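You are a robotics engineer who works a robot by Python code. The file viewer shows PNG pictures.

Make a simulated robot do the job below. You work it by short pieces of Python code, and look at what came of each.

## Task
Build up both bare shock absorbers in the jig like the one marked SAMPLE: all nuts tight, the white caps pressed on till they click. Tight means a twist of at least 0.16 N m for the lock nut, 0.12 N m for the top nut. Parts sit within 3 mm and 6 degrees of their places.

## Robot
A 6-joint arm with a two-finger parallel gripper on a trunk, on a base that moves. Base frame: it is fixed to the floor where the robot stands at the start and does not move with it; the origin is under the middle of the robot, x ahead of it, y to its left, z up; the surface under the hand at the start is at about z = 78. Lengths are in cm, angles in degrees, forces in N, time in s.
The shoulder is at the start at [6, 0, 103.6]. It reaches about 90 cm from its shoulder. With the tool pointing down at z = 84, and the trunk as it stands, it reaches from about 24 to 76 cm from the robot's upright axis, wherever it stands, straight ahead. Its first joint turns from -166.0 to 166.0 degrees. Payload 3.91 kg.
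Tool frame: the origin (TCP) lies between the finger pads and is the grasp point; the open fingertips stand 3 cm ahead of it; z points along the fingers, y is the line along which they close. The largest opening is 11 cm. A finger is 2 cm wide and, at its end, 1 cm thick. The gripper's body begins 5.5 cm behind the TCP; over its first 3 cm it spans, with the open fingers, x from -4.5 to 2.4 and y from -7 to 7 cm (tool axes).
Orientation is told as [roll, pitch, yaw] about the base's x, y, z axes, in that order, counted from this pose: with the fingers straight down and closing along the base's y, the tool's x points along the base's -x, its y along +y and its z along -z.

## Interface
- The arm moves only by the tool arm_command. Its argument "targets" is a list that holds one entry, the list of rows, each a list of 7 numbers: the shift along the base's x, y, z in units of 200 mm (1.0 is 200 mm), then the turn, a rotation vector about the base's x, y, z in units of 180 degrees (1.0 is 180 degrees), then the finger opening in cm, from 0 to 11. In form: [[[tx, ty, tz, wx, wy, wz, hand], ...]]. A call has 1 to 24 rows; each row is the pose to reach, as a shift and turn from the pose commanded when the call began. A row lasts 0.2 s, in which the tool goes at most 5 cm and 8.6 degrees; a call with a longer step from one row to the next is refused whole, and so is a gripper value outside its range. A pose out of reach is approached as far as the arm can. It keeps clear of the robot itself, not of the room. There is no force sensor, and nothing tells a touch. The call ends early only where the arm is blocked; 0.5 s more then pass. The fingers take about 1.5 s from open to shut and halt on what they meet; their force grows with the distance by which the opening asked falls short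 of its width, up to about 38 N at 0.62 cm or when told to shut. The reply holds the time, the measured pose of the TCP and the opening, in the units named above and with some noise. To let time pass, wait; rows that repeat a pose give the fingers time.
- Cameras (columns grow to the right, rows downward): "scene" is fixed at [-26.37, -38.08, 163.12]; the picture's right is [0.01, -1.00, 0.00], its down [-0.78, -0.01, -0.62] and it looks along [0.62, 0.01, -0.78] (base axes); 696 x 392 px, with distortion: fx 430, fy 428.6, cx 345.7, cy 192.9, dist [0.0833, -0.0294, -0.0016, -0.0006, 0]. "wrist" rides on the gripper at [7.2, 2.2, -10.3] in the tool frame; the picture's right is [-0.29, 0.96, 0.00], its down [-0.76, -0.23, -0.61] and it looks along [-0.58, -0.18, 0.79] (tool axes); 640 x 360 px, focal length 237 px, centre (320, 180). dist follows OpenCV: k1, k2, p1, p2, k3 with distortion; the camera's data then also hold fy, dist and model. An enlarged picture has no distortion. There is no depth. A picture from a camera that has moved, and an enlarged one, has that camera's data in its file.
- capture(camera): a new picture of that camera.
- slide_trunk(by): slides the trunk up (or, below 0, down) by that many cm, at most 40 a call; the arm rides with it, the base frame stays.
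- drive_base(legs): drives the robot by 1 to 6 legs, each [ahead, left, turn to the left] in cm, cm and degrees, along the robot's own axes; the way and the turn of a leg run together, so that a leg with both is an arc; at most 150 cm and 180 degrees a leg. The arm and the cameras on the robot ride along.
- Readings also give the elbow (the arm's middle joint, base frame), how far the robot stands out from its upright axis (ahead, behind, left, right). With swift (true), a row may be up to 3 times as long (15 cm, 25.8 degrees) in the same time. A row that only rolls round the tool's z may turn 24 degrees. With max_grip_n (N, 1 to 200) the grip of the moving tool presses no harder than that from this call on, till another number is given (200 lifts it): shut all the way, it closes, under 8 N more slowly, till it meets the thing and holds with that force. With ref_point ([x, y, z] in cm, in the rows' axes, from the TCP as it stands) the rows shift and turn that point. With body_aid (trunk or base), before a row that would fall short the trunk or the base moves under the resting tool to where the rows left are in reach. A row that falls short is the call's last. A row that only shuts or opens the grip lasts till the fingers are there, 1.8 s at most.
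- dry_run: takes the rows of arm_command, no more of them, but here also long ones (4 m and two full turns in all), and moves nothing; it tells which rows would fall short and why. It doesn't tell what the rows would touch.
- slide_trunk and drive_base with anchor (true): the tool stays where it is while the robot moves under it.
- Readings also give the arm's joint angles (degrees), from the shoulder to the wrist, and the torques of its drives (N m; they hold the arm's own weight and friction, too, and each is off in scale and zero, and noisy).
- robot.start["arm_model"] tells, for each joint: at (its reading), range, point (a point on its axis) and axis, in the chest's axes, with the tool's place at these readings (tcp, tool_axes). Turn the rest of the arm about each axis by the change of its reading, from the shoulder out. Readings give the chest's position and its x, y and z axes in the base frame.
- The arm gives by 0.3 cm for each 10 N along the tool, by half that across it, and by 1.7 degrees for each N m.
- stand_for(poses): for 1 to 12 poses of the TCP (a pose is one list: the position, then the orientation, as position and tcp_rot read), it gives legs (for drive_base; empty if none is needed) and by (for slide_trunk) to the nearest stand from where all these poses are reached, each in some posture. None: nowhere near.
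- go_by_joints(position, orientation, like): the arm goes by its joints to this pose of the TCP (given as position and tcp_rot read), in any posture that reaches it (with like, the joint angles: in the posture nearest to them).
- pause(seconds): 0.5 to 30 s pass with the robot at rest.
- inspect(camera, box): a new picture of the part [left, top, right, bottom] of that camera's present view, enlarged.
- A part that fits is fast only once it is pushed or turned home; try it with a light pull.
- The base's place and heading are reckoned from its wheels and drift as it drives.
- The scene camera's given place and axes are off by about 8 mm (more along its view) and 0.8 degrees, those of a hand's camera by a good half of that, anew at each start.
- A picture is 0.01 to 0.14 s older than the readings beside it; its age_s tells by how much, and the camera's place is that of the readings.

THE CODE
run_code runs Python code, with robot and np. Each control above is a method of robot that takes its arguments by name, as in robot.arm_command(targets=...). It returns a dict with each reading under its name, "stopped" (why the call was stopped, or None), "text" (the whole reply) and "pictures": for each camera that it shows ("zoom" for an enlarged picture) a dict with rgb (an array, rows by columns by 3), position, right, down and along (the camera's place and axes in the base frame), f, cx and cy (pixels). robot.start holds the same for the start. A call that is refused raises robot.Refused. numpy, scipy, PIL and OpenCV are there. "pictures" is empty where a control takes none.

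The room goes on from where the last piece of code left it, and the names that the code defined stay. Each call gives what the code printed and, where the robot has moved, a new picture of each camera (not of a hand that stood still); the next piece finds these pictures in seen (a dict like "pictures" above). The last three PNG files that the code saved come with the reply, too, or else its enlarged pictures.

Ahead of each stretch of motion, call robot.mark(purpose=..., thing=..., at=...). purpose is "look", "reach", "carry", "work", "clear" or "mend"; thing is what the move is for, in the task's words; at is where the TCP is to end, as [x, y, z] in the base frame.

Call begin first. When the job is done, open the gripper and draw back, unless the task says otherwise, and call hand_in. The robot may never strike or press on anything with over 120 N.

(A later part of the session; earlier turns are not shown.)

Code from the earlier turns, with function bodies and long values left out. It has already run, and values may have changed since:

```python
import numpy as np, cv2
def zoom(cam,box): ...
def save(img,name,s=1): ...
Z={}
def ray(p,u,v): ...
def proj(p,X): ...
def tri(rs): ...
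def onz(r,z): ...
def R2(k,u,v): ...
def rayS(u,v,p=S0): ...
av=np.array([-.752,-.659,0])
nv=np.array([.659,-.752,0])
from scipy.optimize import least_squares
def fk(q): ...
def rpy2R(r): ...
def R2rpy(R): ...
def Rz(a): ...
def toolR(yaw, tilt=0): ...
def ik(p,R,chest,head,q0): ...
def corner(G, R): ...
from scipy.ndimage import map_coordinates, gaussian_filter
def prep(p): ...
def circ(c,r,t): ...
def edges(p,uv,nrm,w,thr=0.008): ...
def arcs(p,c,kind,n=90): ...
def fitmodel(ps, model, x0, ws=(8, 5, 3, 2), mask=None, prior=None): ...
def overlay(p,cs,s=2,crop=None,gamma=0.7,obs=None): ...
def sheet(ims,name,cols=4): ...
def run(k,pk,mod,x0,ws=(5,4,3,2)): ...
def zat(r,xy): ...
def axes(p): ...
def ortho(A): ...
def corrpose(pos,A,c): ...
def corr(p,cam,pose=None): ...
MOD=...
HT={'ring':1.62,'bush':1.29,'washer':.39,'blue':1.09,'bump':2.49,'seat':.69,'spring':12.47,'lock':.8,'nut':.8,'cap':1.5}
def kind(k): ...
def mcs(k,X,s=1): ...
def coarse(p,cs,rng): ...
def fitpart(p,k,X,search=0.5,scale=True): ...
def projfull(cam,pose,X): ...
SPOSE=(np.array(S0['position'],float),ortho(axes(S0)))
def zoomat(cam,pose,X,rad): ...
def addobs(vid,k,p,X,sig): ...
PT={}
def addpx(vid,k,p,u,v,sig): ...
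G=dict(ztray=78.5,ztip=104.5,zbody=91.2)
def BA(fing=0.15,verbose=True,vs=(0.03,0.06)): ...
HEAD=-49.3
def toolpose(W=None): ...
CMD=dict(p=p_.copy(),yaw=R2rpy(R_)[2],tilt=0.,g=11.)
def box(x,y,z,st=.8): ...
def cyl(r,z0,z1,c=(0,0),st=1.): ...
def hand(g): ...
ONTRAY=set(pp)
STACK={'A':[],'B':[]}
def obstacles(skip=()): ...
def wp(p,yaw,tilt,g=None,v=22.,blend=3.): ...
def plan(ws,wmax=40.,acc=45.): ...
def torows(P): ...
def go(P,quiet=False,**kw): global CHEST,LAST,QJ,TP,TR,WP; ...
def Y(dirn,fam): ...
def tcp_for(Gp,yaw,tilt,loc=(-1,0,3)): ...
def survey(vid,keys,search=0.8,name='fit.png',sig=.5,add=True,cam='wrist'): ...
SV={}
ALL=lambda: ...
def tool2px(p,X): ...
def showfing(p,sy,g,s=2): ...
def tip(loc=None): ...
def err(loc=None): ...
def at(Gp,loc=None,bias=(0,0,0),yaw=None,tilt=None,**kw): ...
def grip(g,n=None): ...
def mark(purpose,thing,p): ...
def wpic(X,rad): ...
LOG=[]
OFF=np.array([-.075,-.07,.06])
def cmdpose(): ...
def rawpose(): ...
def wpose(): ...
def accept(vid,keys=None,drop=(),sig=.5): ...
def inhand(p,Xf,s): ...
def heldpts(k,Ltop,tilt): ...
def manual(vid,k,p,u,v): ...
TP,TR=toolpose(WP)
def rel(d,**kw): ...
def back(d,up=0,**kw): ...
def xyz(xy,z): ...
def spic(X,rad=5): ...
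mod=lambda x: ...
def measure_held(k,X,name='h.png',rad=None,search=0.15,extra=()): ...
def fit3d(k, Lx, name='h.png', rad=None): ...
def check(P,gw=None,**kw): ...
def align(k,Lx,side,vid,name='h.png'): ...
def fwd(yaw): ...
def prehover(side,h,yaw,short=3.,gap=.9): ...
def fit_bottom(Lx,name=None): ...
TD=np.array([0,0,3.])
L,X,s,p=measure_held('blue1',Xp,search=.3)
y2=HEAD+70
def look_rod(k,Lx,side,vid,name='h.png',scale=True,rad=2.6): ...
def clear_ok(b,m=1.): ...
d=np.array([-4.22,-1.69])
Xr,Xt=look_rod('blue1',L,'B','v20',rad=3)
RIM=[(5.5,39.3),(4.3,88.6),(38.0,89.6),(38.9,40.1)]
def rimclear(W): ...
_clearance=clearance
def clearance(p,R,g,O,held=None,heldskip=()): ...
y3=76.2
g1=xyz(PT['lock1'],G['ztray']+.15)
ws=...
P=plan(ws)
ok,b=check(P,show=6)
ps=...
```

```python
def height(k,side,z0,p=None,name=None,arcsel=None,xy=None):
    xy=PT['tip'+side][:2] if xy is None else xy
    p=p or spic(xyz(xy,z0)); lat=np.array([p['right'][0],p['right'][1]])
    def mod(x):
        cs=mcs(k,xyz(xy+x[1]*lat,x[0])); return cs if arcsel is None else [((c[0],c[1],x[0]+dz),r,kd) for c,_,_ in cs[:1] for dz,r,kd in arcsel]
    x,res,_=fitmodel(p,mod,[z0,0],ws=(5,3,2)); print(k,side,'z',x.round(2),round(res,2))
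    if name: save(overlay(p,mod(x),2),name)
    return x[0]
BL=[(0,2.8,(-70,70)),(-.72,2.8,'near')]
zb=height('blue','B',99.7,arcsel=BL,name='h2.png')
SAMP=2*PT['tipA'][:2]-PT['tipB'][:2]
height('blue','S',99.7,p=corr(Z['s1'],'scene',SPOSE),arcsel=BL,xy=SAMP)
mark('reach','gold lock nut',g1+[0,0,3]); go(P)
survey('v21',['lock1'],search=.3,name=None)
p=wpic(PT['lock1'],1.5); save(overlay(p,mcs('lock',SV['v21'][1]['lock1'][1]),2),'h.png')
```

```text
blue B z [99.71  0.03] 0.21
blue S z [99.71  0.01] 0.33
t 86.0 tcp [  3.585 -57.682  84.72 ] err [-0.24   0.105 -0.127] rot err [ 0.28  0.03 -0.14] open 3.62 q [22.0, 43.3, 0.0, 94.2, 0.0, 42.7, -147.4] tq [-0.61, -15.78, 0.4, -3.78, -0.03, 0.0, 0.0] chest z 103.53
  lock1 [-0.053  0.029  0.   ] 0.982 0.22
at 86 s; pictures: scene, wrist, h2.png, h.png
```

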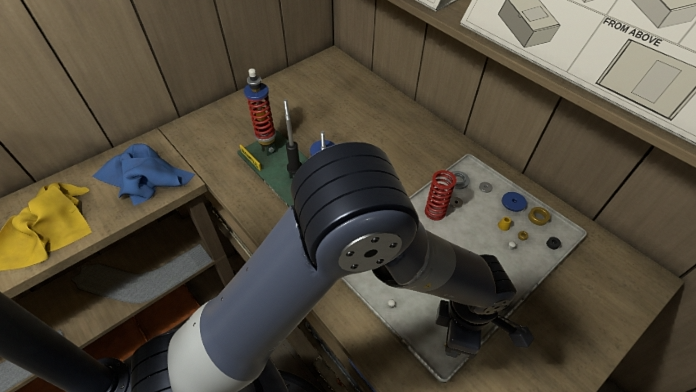

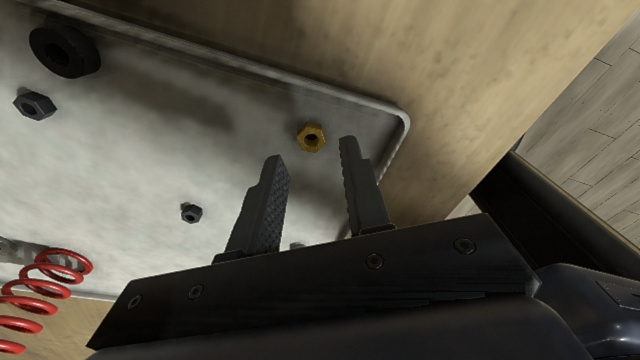

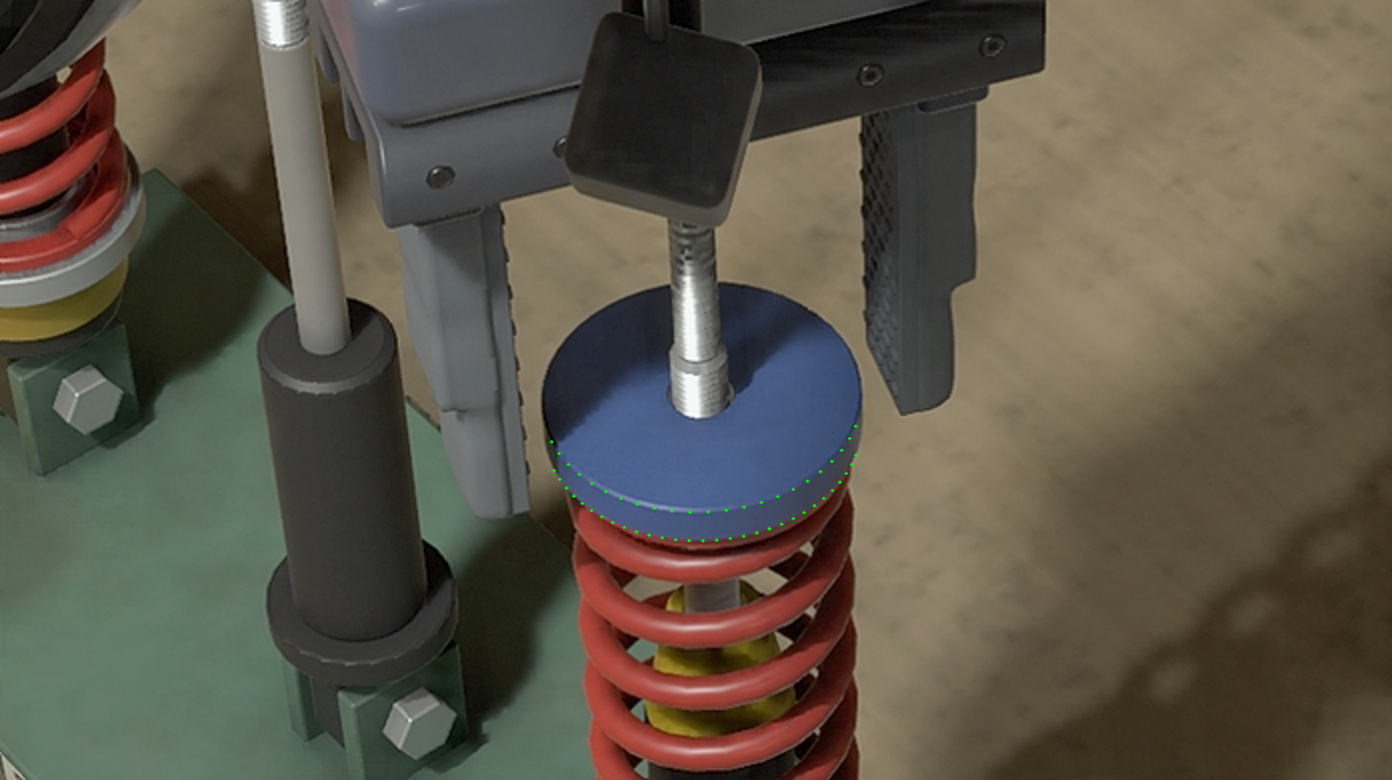

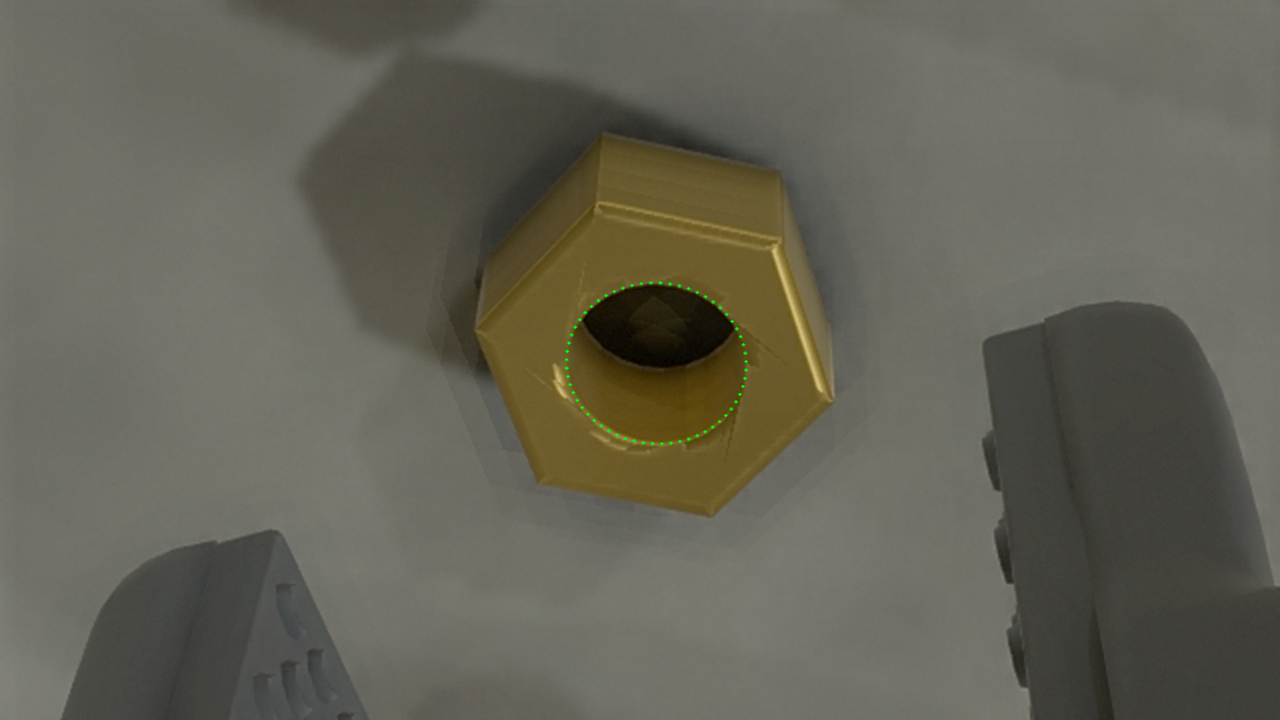

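```python
ZBLUE=99.71
HEXR={'lock':1.09,'nut':.86}
def hexsegs(p,X,ang,Rc,h,sides=None):
    a=np.radians(ang+60*np.arange(7)); V=np.stack([X[0]+Rc*np.cos(a),X[1]+Rc*np.sin(a),np.full(7,X[2]-.03)],1); S=[]
    for i in range(6):
        m=(V[i]+V[i+1])/2; n=m[:2]-X[:2]; face=n@(p['position'][:2]-m[:2])/np.linalg.norm(n)/np.linalg.norm(p['position']-m)
        S.append((V[i],V[i+1],face))
    if sides is None: sides=[s[2]>0 for s in S]
    return [(a-[0,0,h-.05],b-[0,0,h-.05]) if sd else (a,b) for (a,b,f),sd in zip(S,sides)],sides
def fithex(p,k,X,ang,h=None,ws=(5,3,2),freeh=False,skipflat=None):
    kd=kind(k); Rc=HEXR[kd]; h=h or HT[kd]; x=np.array([X[0],X[1],ang,1.,h]); sides=hexsegs(p,X,ang,Rc,h)[1]; t=np.linspace(.15,.85,12)
    def pts(x):
        c=np.array([x[0],x[1],X[2]]); S=hexsegs(p,c,x[2],Rc*x[3],x[4],sides)[0]
        if skipflat is not None: S=[s for i,s in enumerate(S) if abs(np.cos(np.radians(ang+60*i+30-skipflat)))<.9]
        P=np.concatenate([a+(b-a)*t[:,None] for a,b in S]); T=np.concatenate([np.tile(b-a,(len(t),1)) for a,b in S])
        tt=np.linspace(0,2*np.pi,48,endpoint=False); r=MOD[kd][0][1]*.99*x[3]; C=circ(c,r,tt)
        return np.r_[P,C],np.r_[T,circ(c,r,tt+1e-3)-C]
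    for w in ws:
        P,T=pts(x); uv=proj(p,P); tg=proj(p,P+T/np.linalg.norm(T,axis=1)[:,None]*.01)-uv; n=np.stack([tg[:,1],-tg[:,0]],1); n/=np.linalg.norm(n,axis=1)[:,None]
        e,ok,_=edges(p,uv,n,w,thr=.005)
        s=least_squares(lambda x:np.r_[((proj(p,pts(x)[0])-e)*n).sum(1)[ok],(x[4]-h)*(5 if freeh else 500)],x,loss='cauchy',f_scale=max(.5,w/5)); x=s.x
    im=cv2.resize(((p['rgb']/255.)**.6*255).astype(np.uint8),None,fx=2,fy=2,interpolation=cv2.INTER_CUBIC)
    for q in proj(p,pts(x)[0])*2-.5: cv2.circle(im,(int(q[0]*16),int(q[1]*16)),16,(0,255,0),-1,cv2.LINE_AA,4)
    print(k,'hex',x.round(3),'res',np.median(np.abs(s.fun)).round(2)); return np.array([x[0],x[1],X[2]]),x[2],x[3],im
Xp,ang,s,im=fithex(p,'lock1',SV['v21'][1]['lock1'][1],16.2,freeh=True); save(im,'h.png')
print('in tool now',TR.T@(Xp-TP))
y3=ang+60; g1=xyz(Xp,G['ztray']+.12)
go(plan([at(g1,TD,yaw=y3,bias=(err(TD)+OFF)/2,v=6)]))
p=wpic(Xp,1.5); Xq,ang,s,im=fithex(p,'lock1',Xp,ang); print('in tool',TR.T@(Xq-TP)); save(im,'h2.png')
```

```text
lock1 hex [  3.706 -57.816  16.636   1.007   0.94 ] res 0.23
in tool now [ 0.126 -0.159  5.346]
t 87.1 tcp [  3.819 -57.908  81.759] err [-0.046 -0.068  0.049] rot err [ 0.21  0.03 -0.09] open 3.62 q [21.9, 47.5, 0.0, 93.8, 0.0, 39.0, -147.7] tq [-0.74, -16.98, 0.36, -3.6, -0.06, -0.02, 0.02] chest z 103.5
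lock1 hex [  3.761 -57.819  20.599   1.025   0.8  ] res 0.65
in tool [-0.065  0.074  2.386]
at 87 s; pictures: scene, wrist, h.png, h2.png
```

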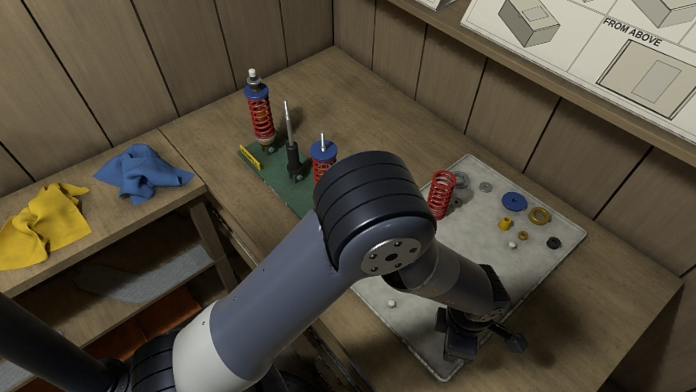

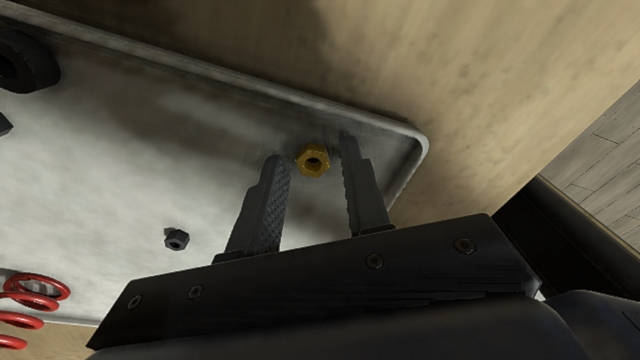

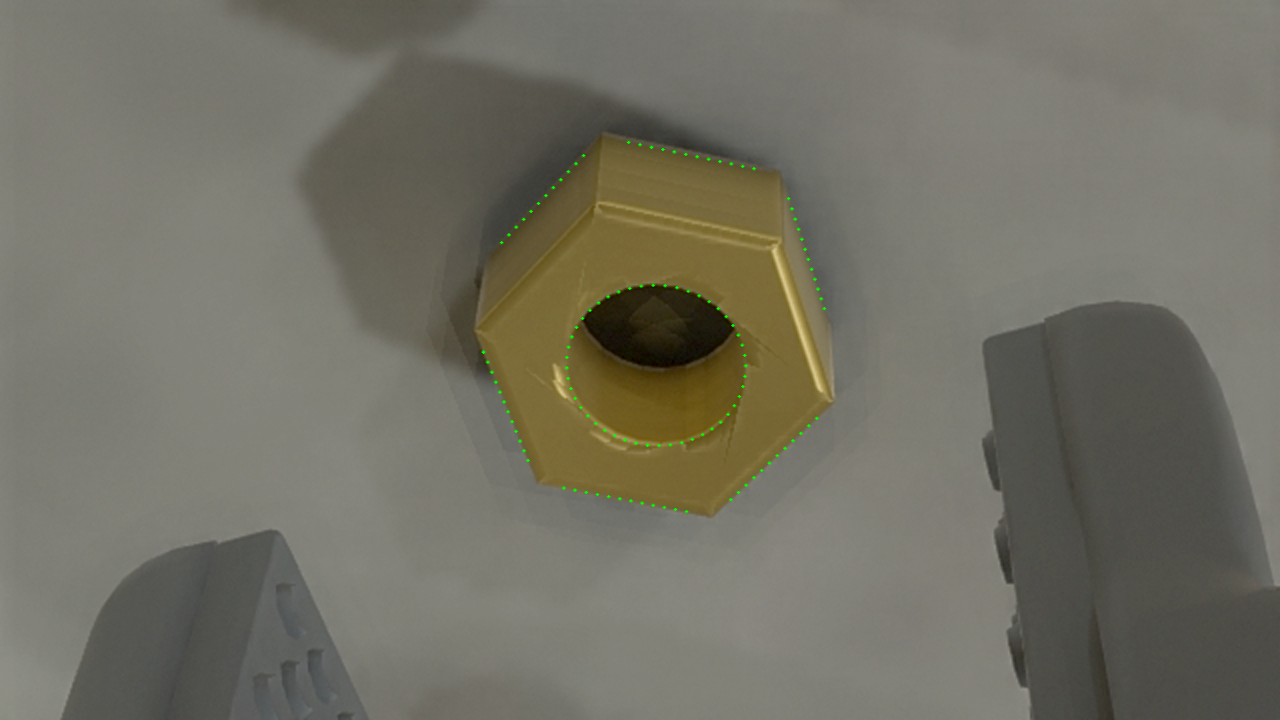

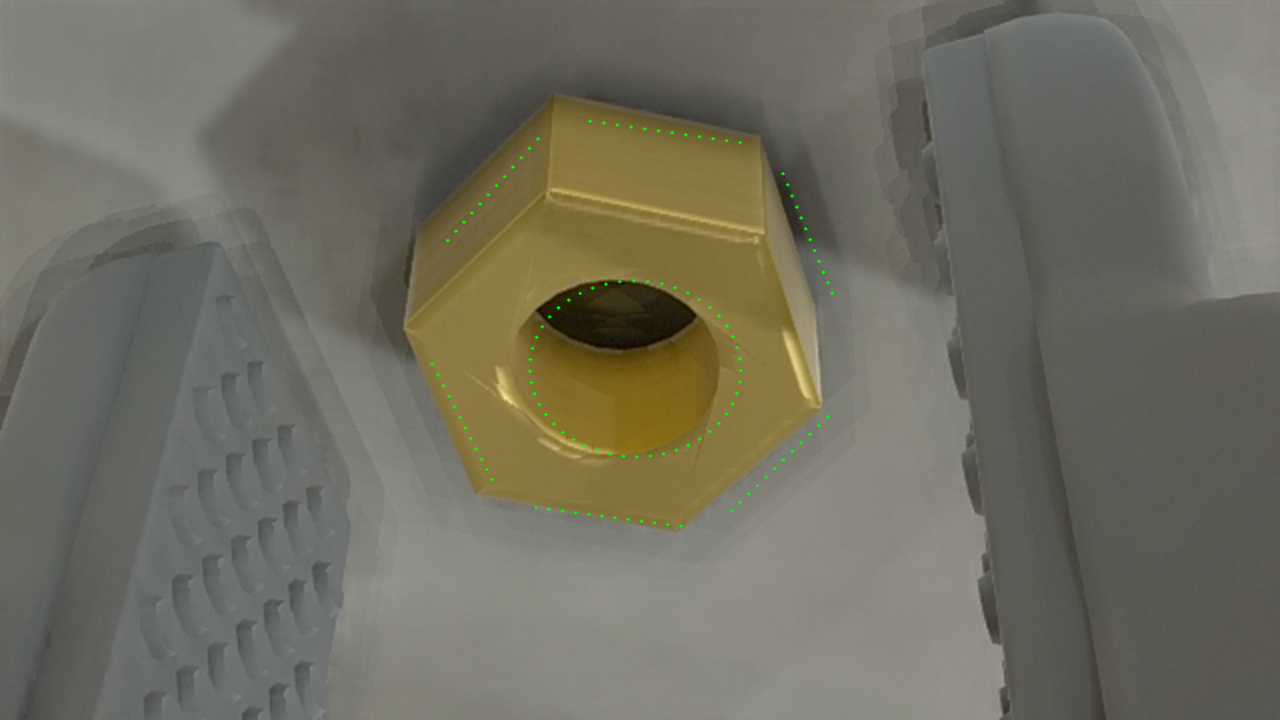

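```python
HT['lock']=.92; HEXR['lock']=1.097
for k in('lock1','lock2'): PT[k][2]=G['ztray']+HT['lock']
def hexlook(k,X,ang,name='h.png',search=.25,**kw):
    p=wpic(X,1.5); X=np.array(X,float); kd=kind(k); best=None
    d=(X-p['position'])@p['along']; F=prep(p)
    # coarse: hole circle plus hexagon outline as points
    S=hexsegs(p,X,ang,HEXR[kd],HT[kd])[0]; t=np.linspace(.1,.9,12); tt=np.linspace(0,2*np.pi,36,endpoint=False); C=circ(X,MOD[kd][0][1],tt)
    Pn=np.r_[np.concatenate([a+(b-a)*t[:,None] for a,b in S]),C]; T=np.r_[np.concatenate([np.tile(b-a,(12,1)) for a,b in S]),circ(X,MOD[kd][0][1],tt+1e-3)-C]
    uv=proj(p,Pn); tg=proj(p,Pn+T/np.linalg.norm(T,axis=1)[:,None]*.01)-uv; n=np.stack([tg[:,1],-tg[:,0]],1); n/=np.linalg.norm(n,axis=1)[:,None]
    r=int(search*p['f']/d); Fs=np.stack([gaussian_filter(f,1.2) for f in F]); gx=np.gradient(Fs,axis=2); gy=np.gradient(Fs,axis=1)
    du,dv=np.meshgrid(np.arange(-r,r+1),np.arange(-r,r+1)); U=np.clip(uv[:,0].astype(int)[:,None,None]+du,0,F.shape[2]-1); V=np.clip(uv[:,1].astype(int)[:,None,None]+dv,0,F.shape[1]-1)
    sc=np.minimum(np.linalg.norm(gx[:,V,U]*n[None,:,0,None,None]+gy[:,V,U]*n[None,:,1,None,None],axis=0),.02).sum(0); j,i=np.unravel_index(sc.argmax(),sc.shape)
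    X=onz(ray(p,*(proj(p,X)+[i-r,j-r])),X[2])
    Xq,a,s,im=fithex(p,k,X,ang,**kw); print('  in tool',(TR.T@(Xq-TP)).round(3))
    if name: save(im,name)
    return Xq,a,s,p
Xq,ang,s,p=hexlook('lock1',xyz(Xp,PT['lock1'][2]),16.6,freeh=True)
```

```text
lock1 hex [  3.809 -57.937  16.611   1.      1.003] res 0.27
  in tool [0.038 0.    2.282]
at 87 s; pictures: h.png
```

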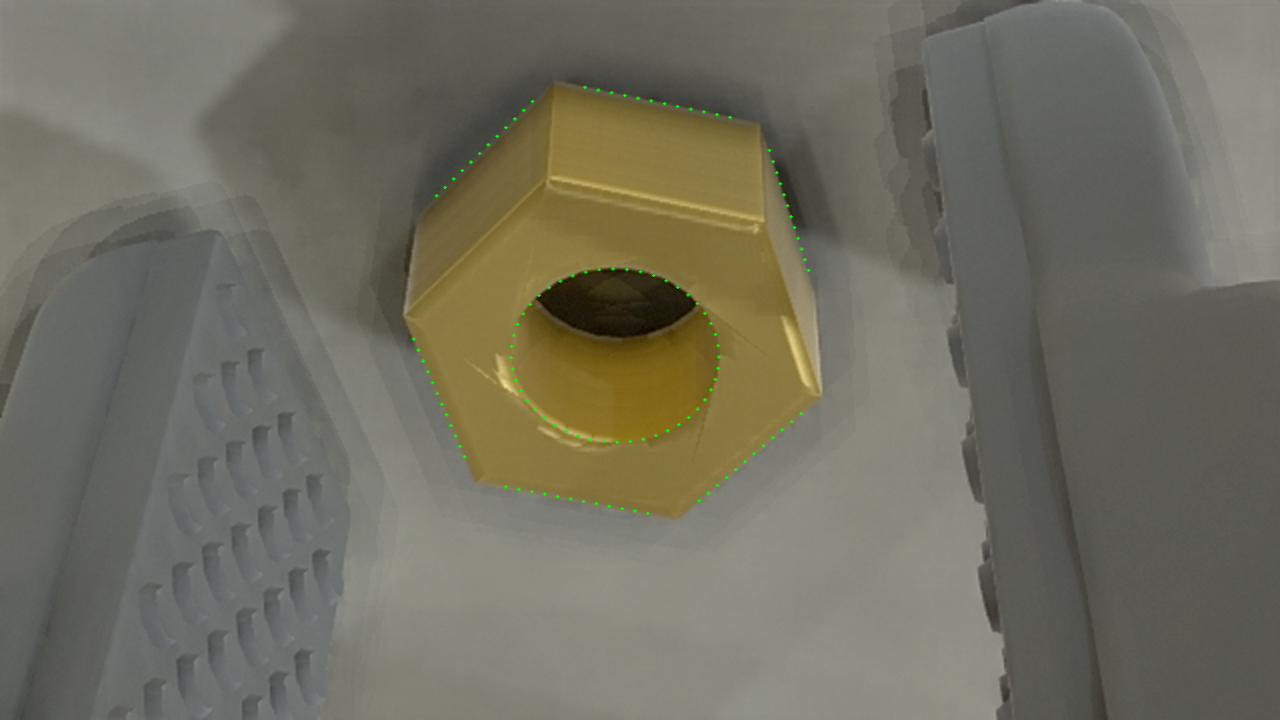

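```python
HT['lock']=.97
grip(0,38)
X,a,s,p=hexlook('lock1',Xq,ang,skipflat=y3+90,name='h0.png'); L=TR.T@(X-TP); dang=a-CMD['yaw']
j1B=-30.8; y4=HEAD+166-j1B; print(y4)
ph=prehover('B',HT['lock'],y4,short=1.6,gap=1.2)
ws=[at(X+[0,0,7],L,yaw=y3+5,v=16,blend=5),at(ph+[-5,-4,1.5],L,yaw=y4-12,blend=5),at(ph,L,yaw=y4,bias=OFF,v=12)]
P=plan(ws); ok,b=check(P,gw=1.8,skip=['lock1'],held=heldpts('lock1',L,0),show=6)
def look_nut(k,Lx,side,vid,dang):
    X=tip(Lx); Xr,a,s,p=hexlook(k,X,CMD['yaw']+dang,search=.1,skipflat=CMD['yaw']+90,name=None)
    survey(vid,['tip'+side],search=.25,name=None); pt,Xt,st,rt=SV[vid][1]['tip'+side]
    Xs=pt['position']+(Xt-pt['position'])/(st/.993)
    print('held shift',Xr-X,'tip',Xt,'tip-held',Xt-Xr,'by scale',Xs-Xr)
    p=wpic((X+PT['tip'+side])/2,1.8); save(overlay(p,mcs(k,Xr)+mcs('tip',Xt,st),2),'h.png'); return Xr,Xt
if ok and clear_ok(b,.9):
    mark('carry','gold lock nut',at(xyz(PT['tipB'],101.5),L,yaw=y4)['p']); go(P); ONTRAY.discard('lock1')
    Xr,Xt=look_nut('lock1',L,'B','v22',dang)
    ps=spic(xyz(PT['tipB'],103)); save(overlay(ps,mcs('lock',Xr)+mcs('tip',PT['tipB']),2),'h2.png')
```

```text
t 87.9 tcp [  3.757 -57.854  81.75 ] err [-0.108 -0.014  0.04 ] rot err [-0.07  0.11 -0.1 ] open 1.8 q [21.8, 47.3, 0.0, 94.2, -0.3, 38.3, -147.4] tq [-0.52, -16.0, 0.41, -3.59, 0.0, -0.02, -0.04] chest z 103.5
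lock1 hex [  3.703 -57.964  16.339   1.004   0.97 ] res 0.25
  in tool [0.116 0.023 2.273]
147.5
16 rows; ik ok True q end [ -31.   28.    0.   70.    0.   82. -166.] min j4 70.0 min j6 38.0 j7 -166.0 -147.0 max dq 5.0
  clear: [(('held', 'tray'), np.float64(0.8)), (('fing', 'tray'), np.float64(1.0)), (('held', 'rodB'), np.float64(1.0)), (('fing', 'rodB'), np.float64(1.4)), (('fing', 'rim'), np.float64(1.4)), (('held', 'stackB'), np.float64(6.2))]
t 91.6 tcp [ 34.657 -31.357 109.168] err [-0.008 -0.063  0.142] rot err [0.03 0.18 0.1 ] open 1.8 q [-31.3, 27.8, 0.0, 69.9, 0.0, 82.4, -165.6] tq [-0.04, -14.92, 0.39, -6.43, 0.06, -0.05, 0.01] chest z 103.56
lock1 hex [ 34.722 -31.423  87.8     0.994   0.97 ] res 0.31
  in tool [0.097 0.018 2.273]
  tipB [-0.087 -0.032  0.   ] 0.984 0.21
held shift [-0.013  0.014  0.   ] tip [ 35.938 -32.337 104.643] tip-held [ 1.216 -0.914 -2.251] by scale [ 1.182 -0.865 -2.382]
at 92 s; pictures: scene, wrist, h0.png, h.png, h2.png
```

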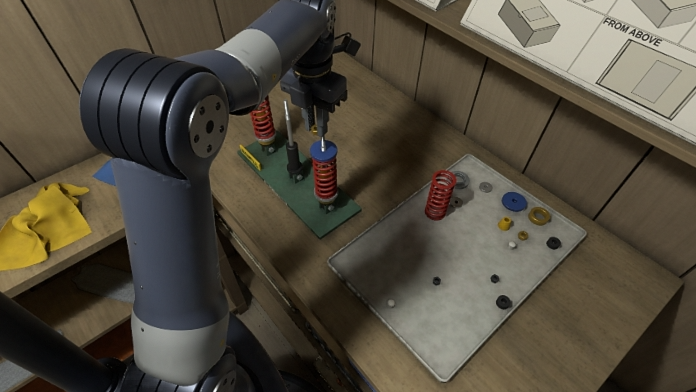

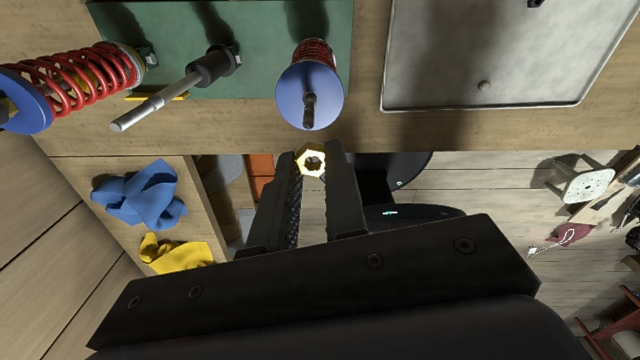

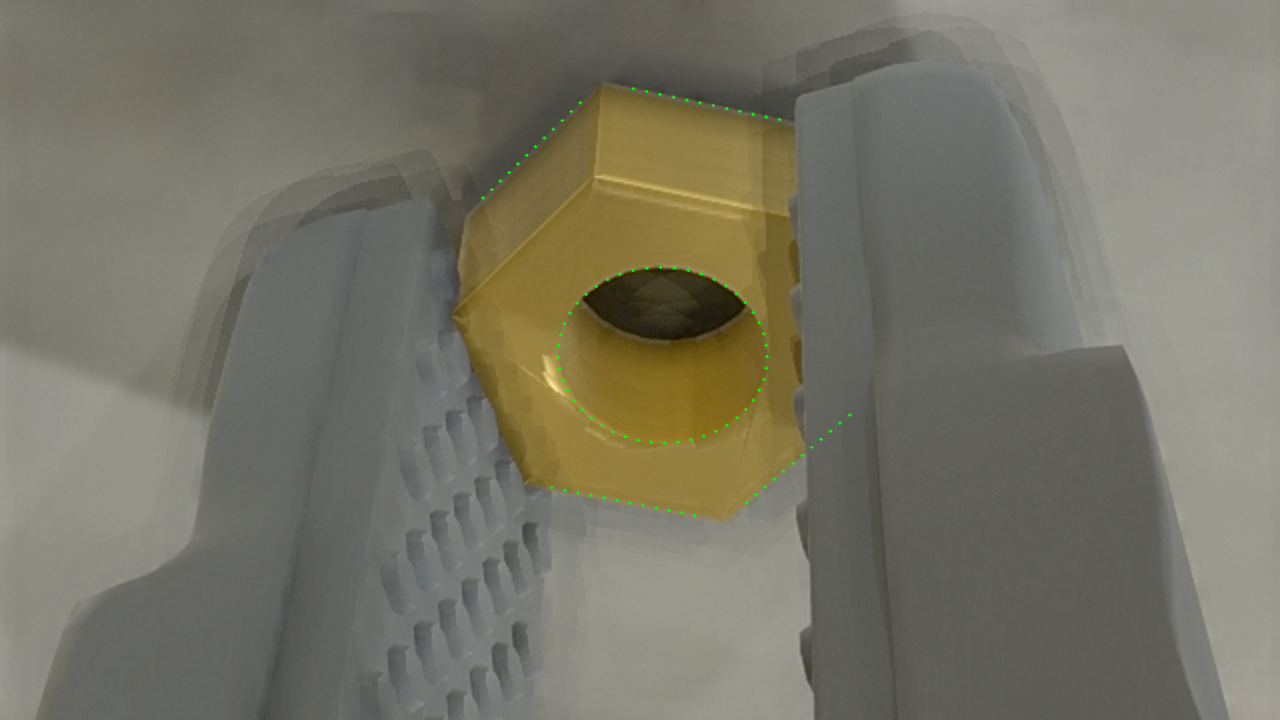

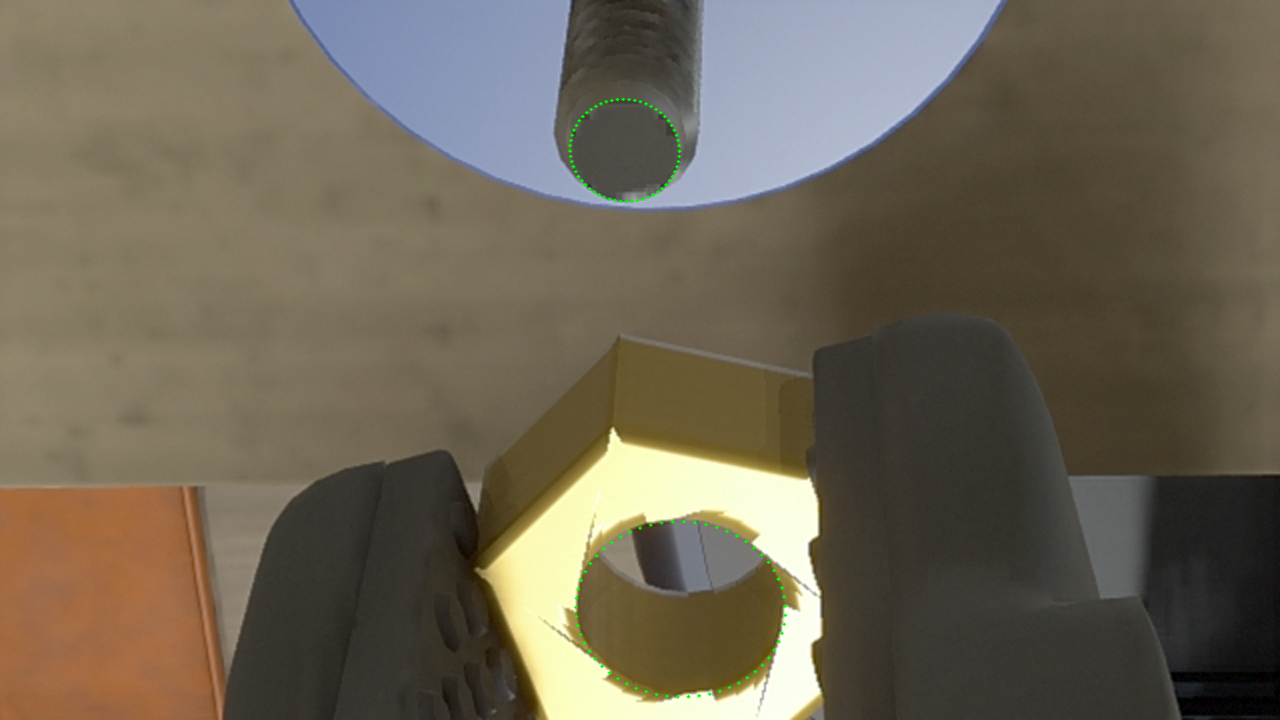

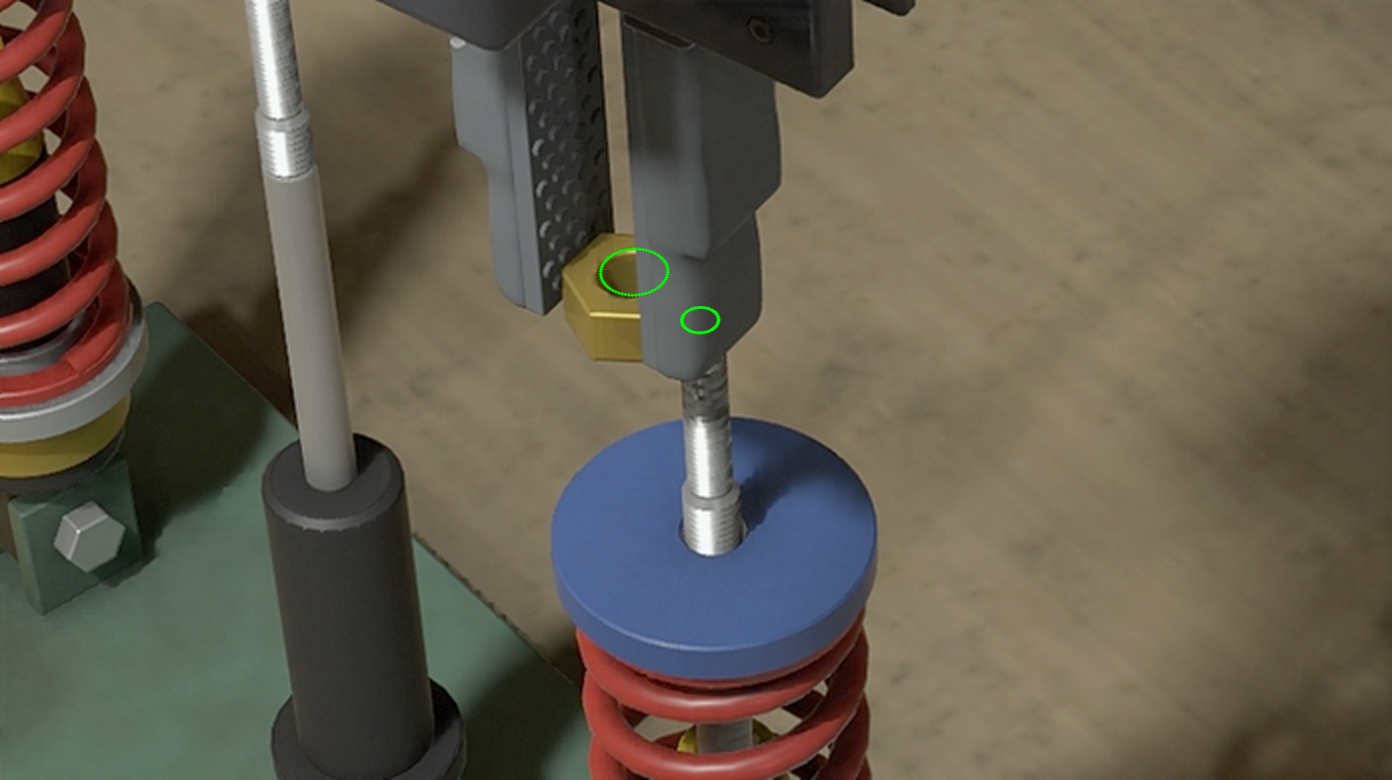

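```python
accept('v22'); L=TR.T@(Xr-TP)
d=np.array([1.2,-.89])
go(plan([rel([*d,-.5],v=6,blend=.3),rel([*d,-1.7],v=3,blend=.3),rel([*d,-4.4],v=5)]))
Xr,Xt=look_nut('lock1',L,'B','v23',dang); print(Xr)
ps=spic(xyz(PT['tipB'],102)); save(overlay(ps,mcs('lock',Xr)+mcs('tip',PT['tipB']),2),'h2.png')
```

```text
t 94.0 tcp [ 35.804 -32.301 104.655] err [-0.061 -0.117  0.029] rot err [0.04 0.08 0.03] open 1.8 q [-30.6, 31.7, 0.0, 71.9, 0.0, 76.4, -166.2] tq [-0.01, -15.91, 0.41, -6.07, -0.05, 0.15, -0.06] chest z 103.56
lock1 hex [ 35.89  -32.388  87.266   0.994   0.97 ] res 0.44
  in tool [0.123 0.027 2.273]
  tipB [ 0.018 -0.105  0.   ] 0.981 0.22
held shift [ 0.017 -0.021  0.   ] tip [ 36.042 -32.409 104.643] tip-held [ 0.152 -0.021  2.261] by scale [0.096 0.052 2.146]
[ 35.89  -32.388 102.382]
at 94 s; pictures: scene, wrist, h.png, h2.png
```

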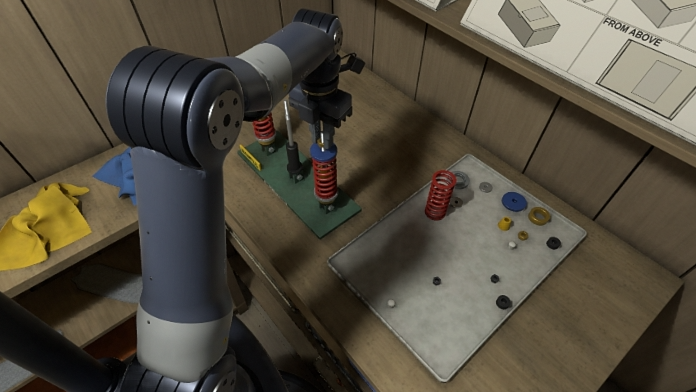

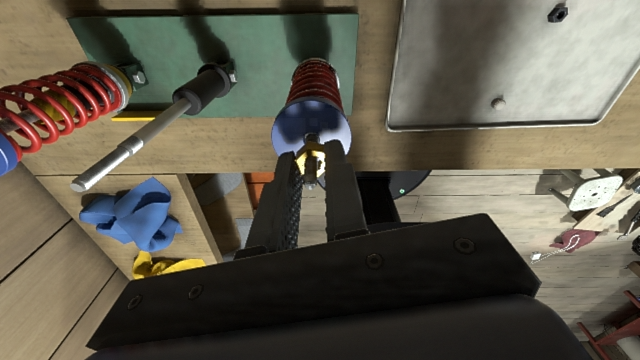

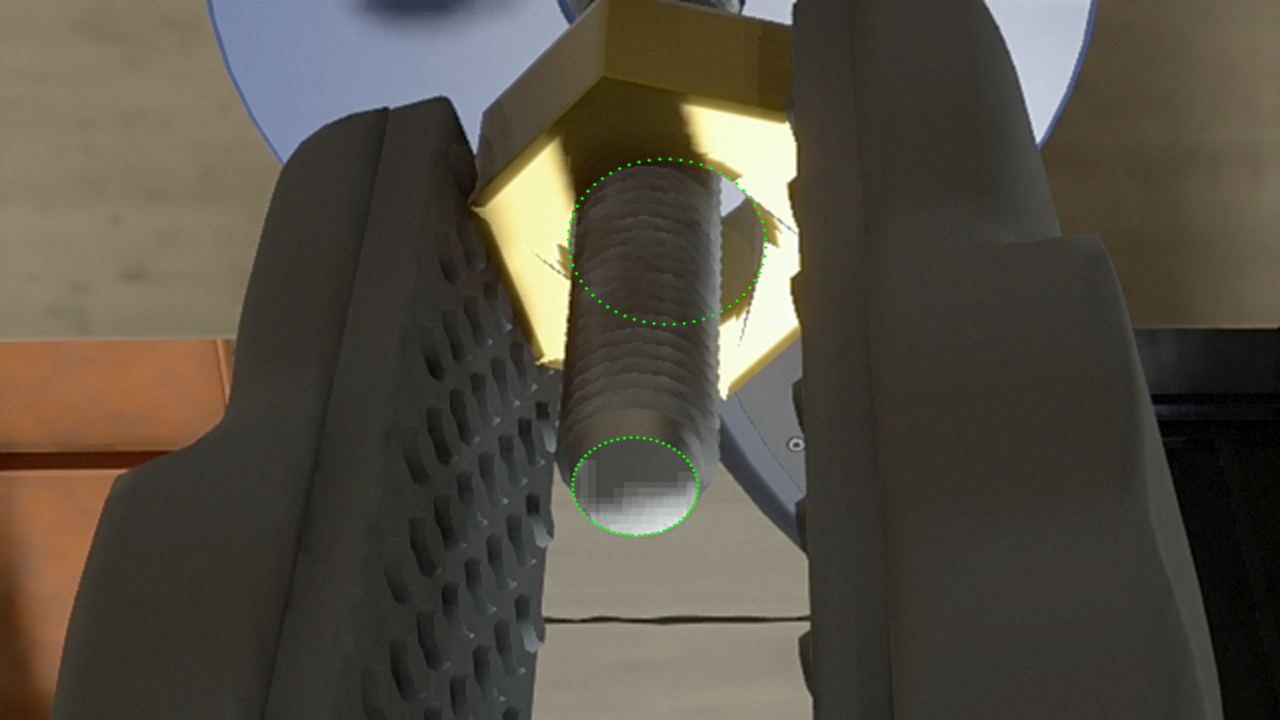

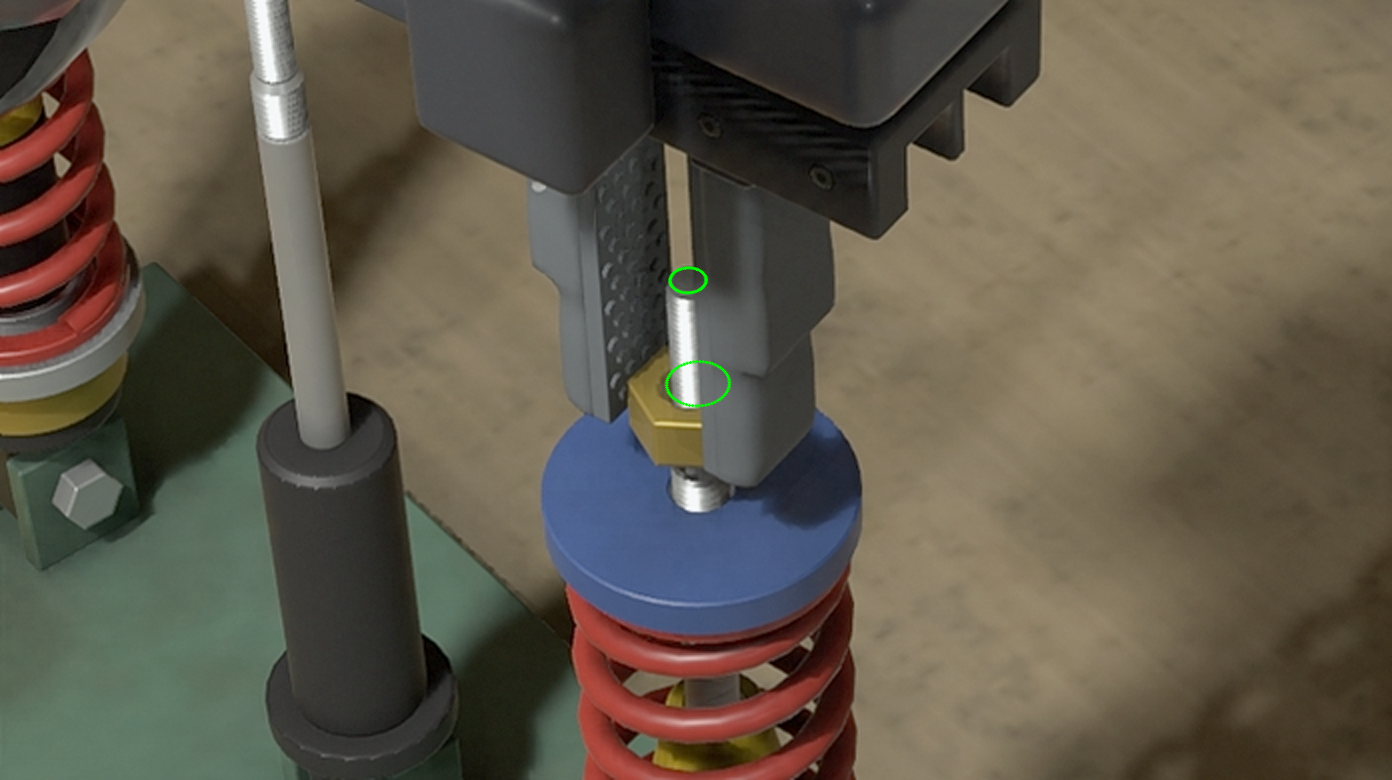

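```python
accept('v23')
mark('work','gold lock nut',CMD['p']+[.12,.02,-1.7])
go(plan([rel([.12,.02,-.35],v=2,blend=.1),rel([.12,.02,-.95],v=1.5)]))
def plate_z(side,z=None):
    # height of the blue plate's rim as seen from the wrist: tells the true hand height
    z=z or ZBLUE; X=xyz(PT['tip'+side],z); p=wpic(X,3.0)
    x,res,_=fitmodel(p,lambda x:[((x[0],x[1],x[2]-.03),2.785,(-100,100))],X,ws=(8,5,3,2)); return x
Xr,Xt=look_nut('lock1',L,'B','v24',dang); print(Xr)
ps=spic(xyz(PT['tipB'],102)); save(overlay(ps,mcs('lock',Xr)+mcs('tip',PT['tipB']),2),'h2.png')
```

```text
t 94.9 tcp [ 35.936 -32.337 104.21 ] err [-0.05  -0.174  0.534] rot err [-0.09 -0.01  0.06] open 1.8 q [-30.8, 32.0, 0.0, 72.4, -0.1, 75.5, -166.0] tq [-1.06, -11.32, 0.32, -3.73, 0.0, -0.26, 0.03] chest z 103.58
lock1 hex [ 36.013 -32.41   88.054   0.995   0.97 ] res 0.53
  in tool [0.102 0.017 2.273]
  tipB [ 0.066 -0.182  0.   ] 0.985 0.21
held shift [ 0.005 -0.002  0.   ] tip [ 36.091 -32.487 104.643] tip-held [ 0.078 -0.077  2.706] by scale [ 0.04  -0.029  2.633]
[ 36.013 -32.41  101.937]
at 95 s; pictures: scene, wrist, h.png, h2.png
```

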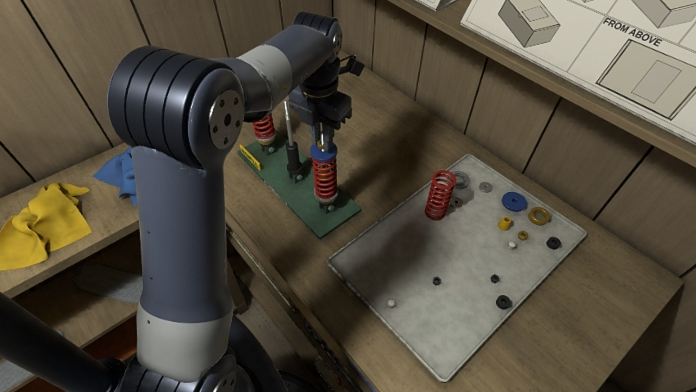

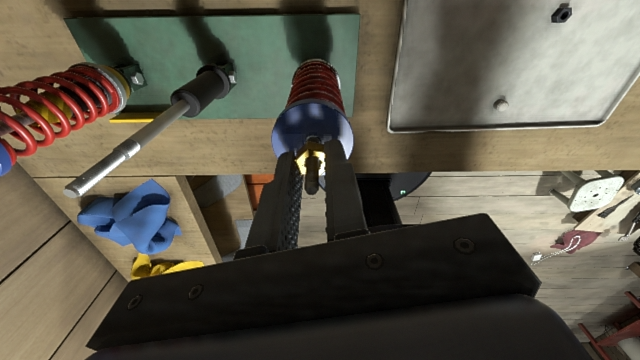

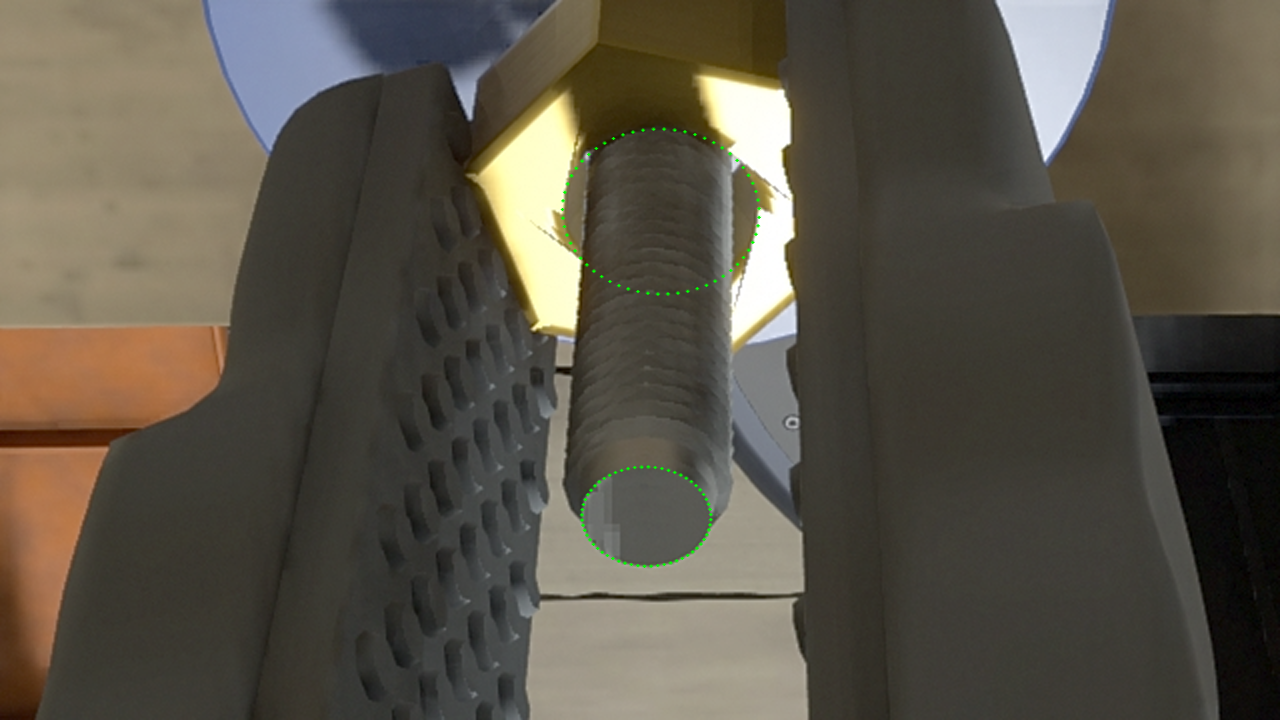

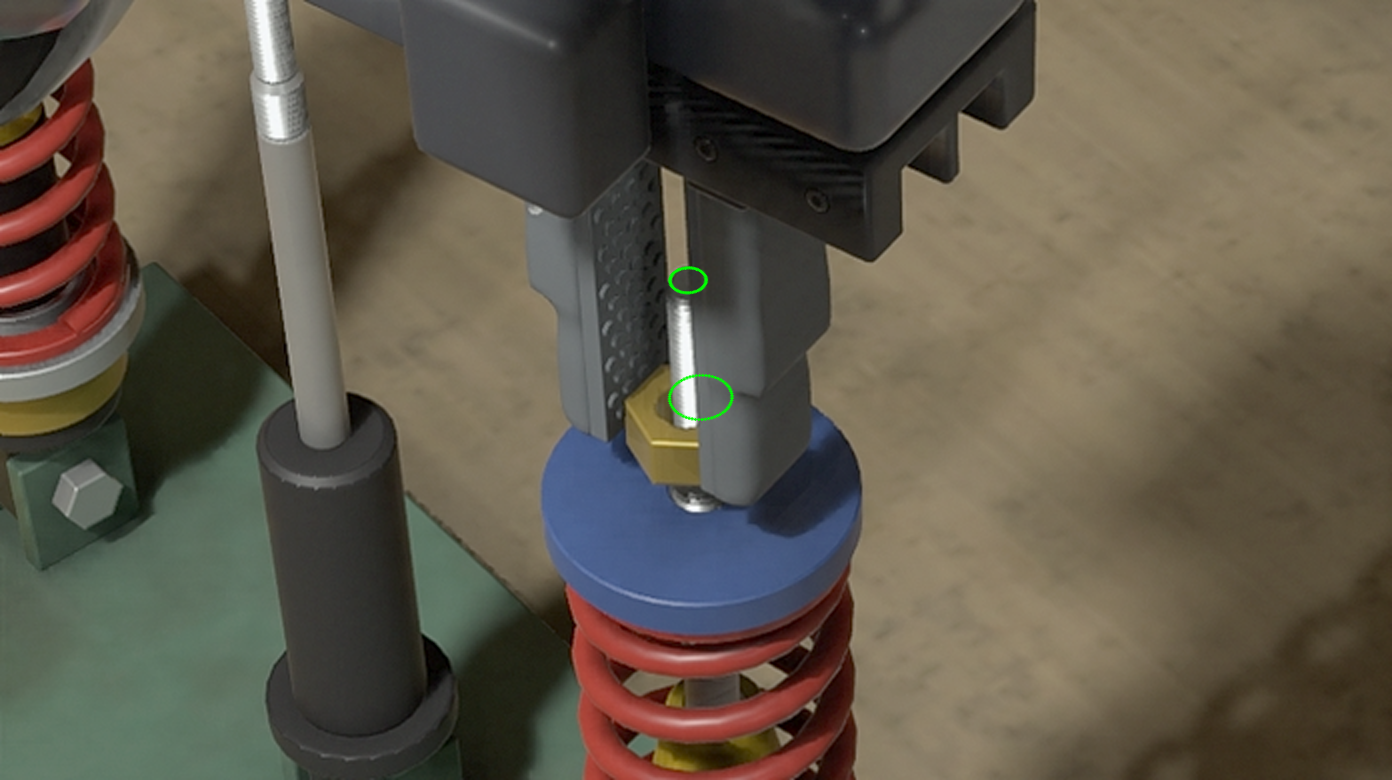

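```python
def turn(deg,dz=0.,off=(0,0),step=20.,g=None,dxy=(0,0),quiet=False):
    # deg>0: clockwise seen from above; about the vertical through the tool point off
    n=max(1,int(np.ceil(abs(deg)/step))); o=np.array([off[0],off[1],0.]); R0=toolR(CMD['yaw'],CMD['tilt']); c=CMD['p']+R0@o; P=[]
    for i in range(1,n+1):
        f=i/n; yw=CMD['yaw']-deg*f
        P.append(np.r_[c-toolR(yw,CMD['tilt'])@o+np.array([dxy[0],dxy[1],dz])*f,yw,CMD['tilt'],CMD['g'] if g is None else g])
    try: return go(np.array(P),quiet=quiet)
    except robot.Refused as e:
        print('refused',e); return go(np.array(P),quiet=quiet,swift=True)
def state(side):
    survey('tmp',['tip'+side],search=.3,name=None); pt,Xt,st,rt=SV['tmp'][1]['tip'+side]
    Xs=pt['position']+(Xt-pt['position'])/(st/.988); l=LOG[-1]
    print('  raw z',round(l[1][2]+l[4][2],2),'cmd z',round(CMD['p'][2]+OFF[2],2),'tip in tool',(TR.T@(Xt-TP)).round(2),'by scale',(TR.T@(Xs-TP)).round(2))
turn(120,off=(.08,0)); state('B')
p=wpic(tip(L),1.8); save(((p['rgb']/255.)**.7*255).astype(np.uint8),'h.png',2)
ps=spic(xyz(PT['tipB'],102)); save(((ps['rgb']/255.)**.7*255).astype(np.uint8),'h2.png',2)
```

```text
t 96.7 tcp [ 36.056 -32.284 103.67 ] err [-0.067 -0.114 -0.007] rot err [-0.04  0.05  0.05] open 1.8 q [-30.7, 32.5, 0.0, 72.4, -0.1, 75.0, -46.2] tq [-0.69, -16.34, 0.34, -5.87, 0.04, 0.27, 0.03] chest z 103.56
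  tipB [-0.05 -0.06  0.  ] 0.982 0.17
  raw z 103.62 cmd z 103.74 tip in tool [ 0.11 -0.03 -0.97] by scale [ 0.07 -0.05 -0.92]
at 97 s; pictures: scene, wrist, h.png, h2.png
```

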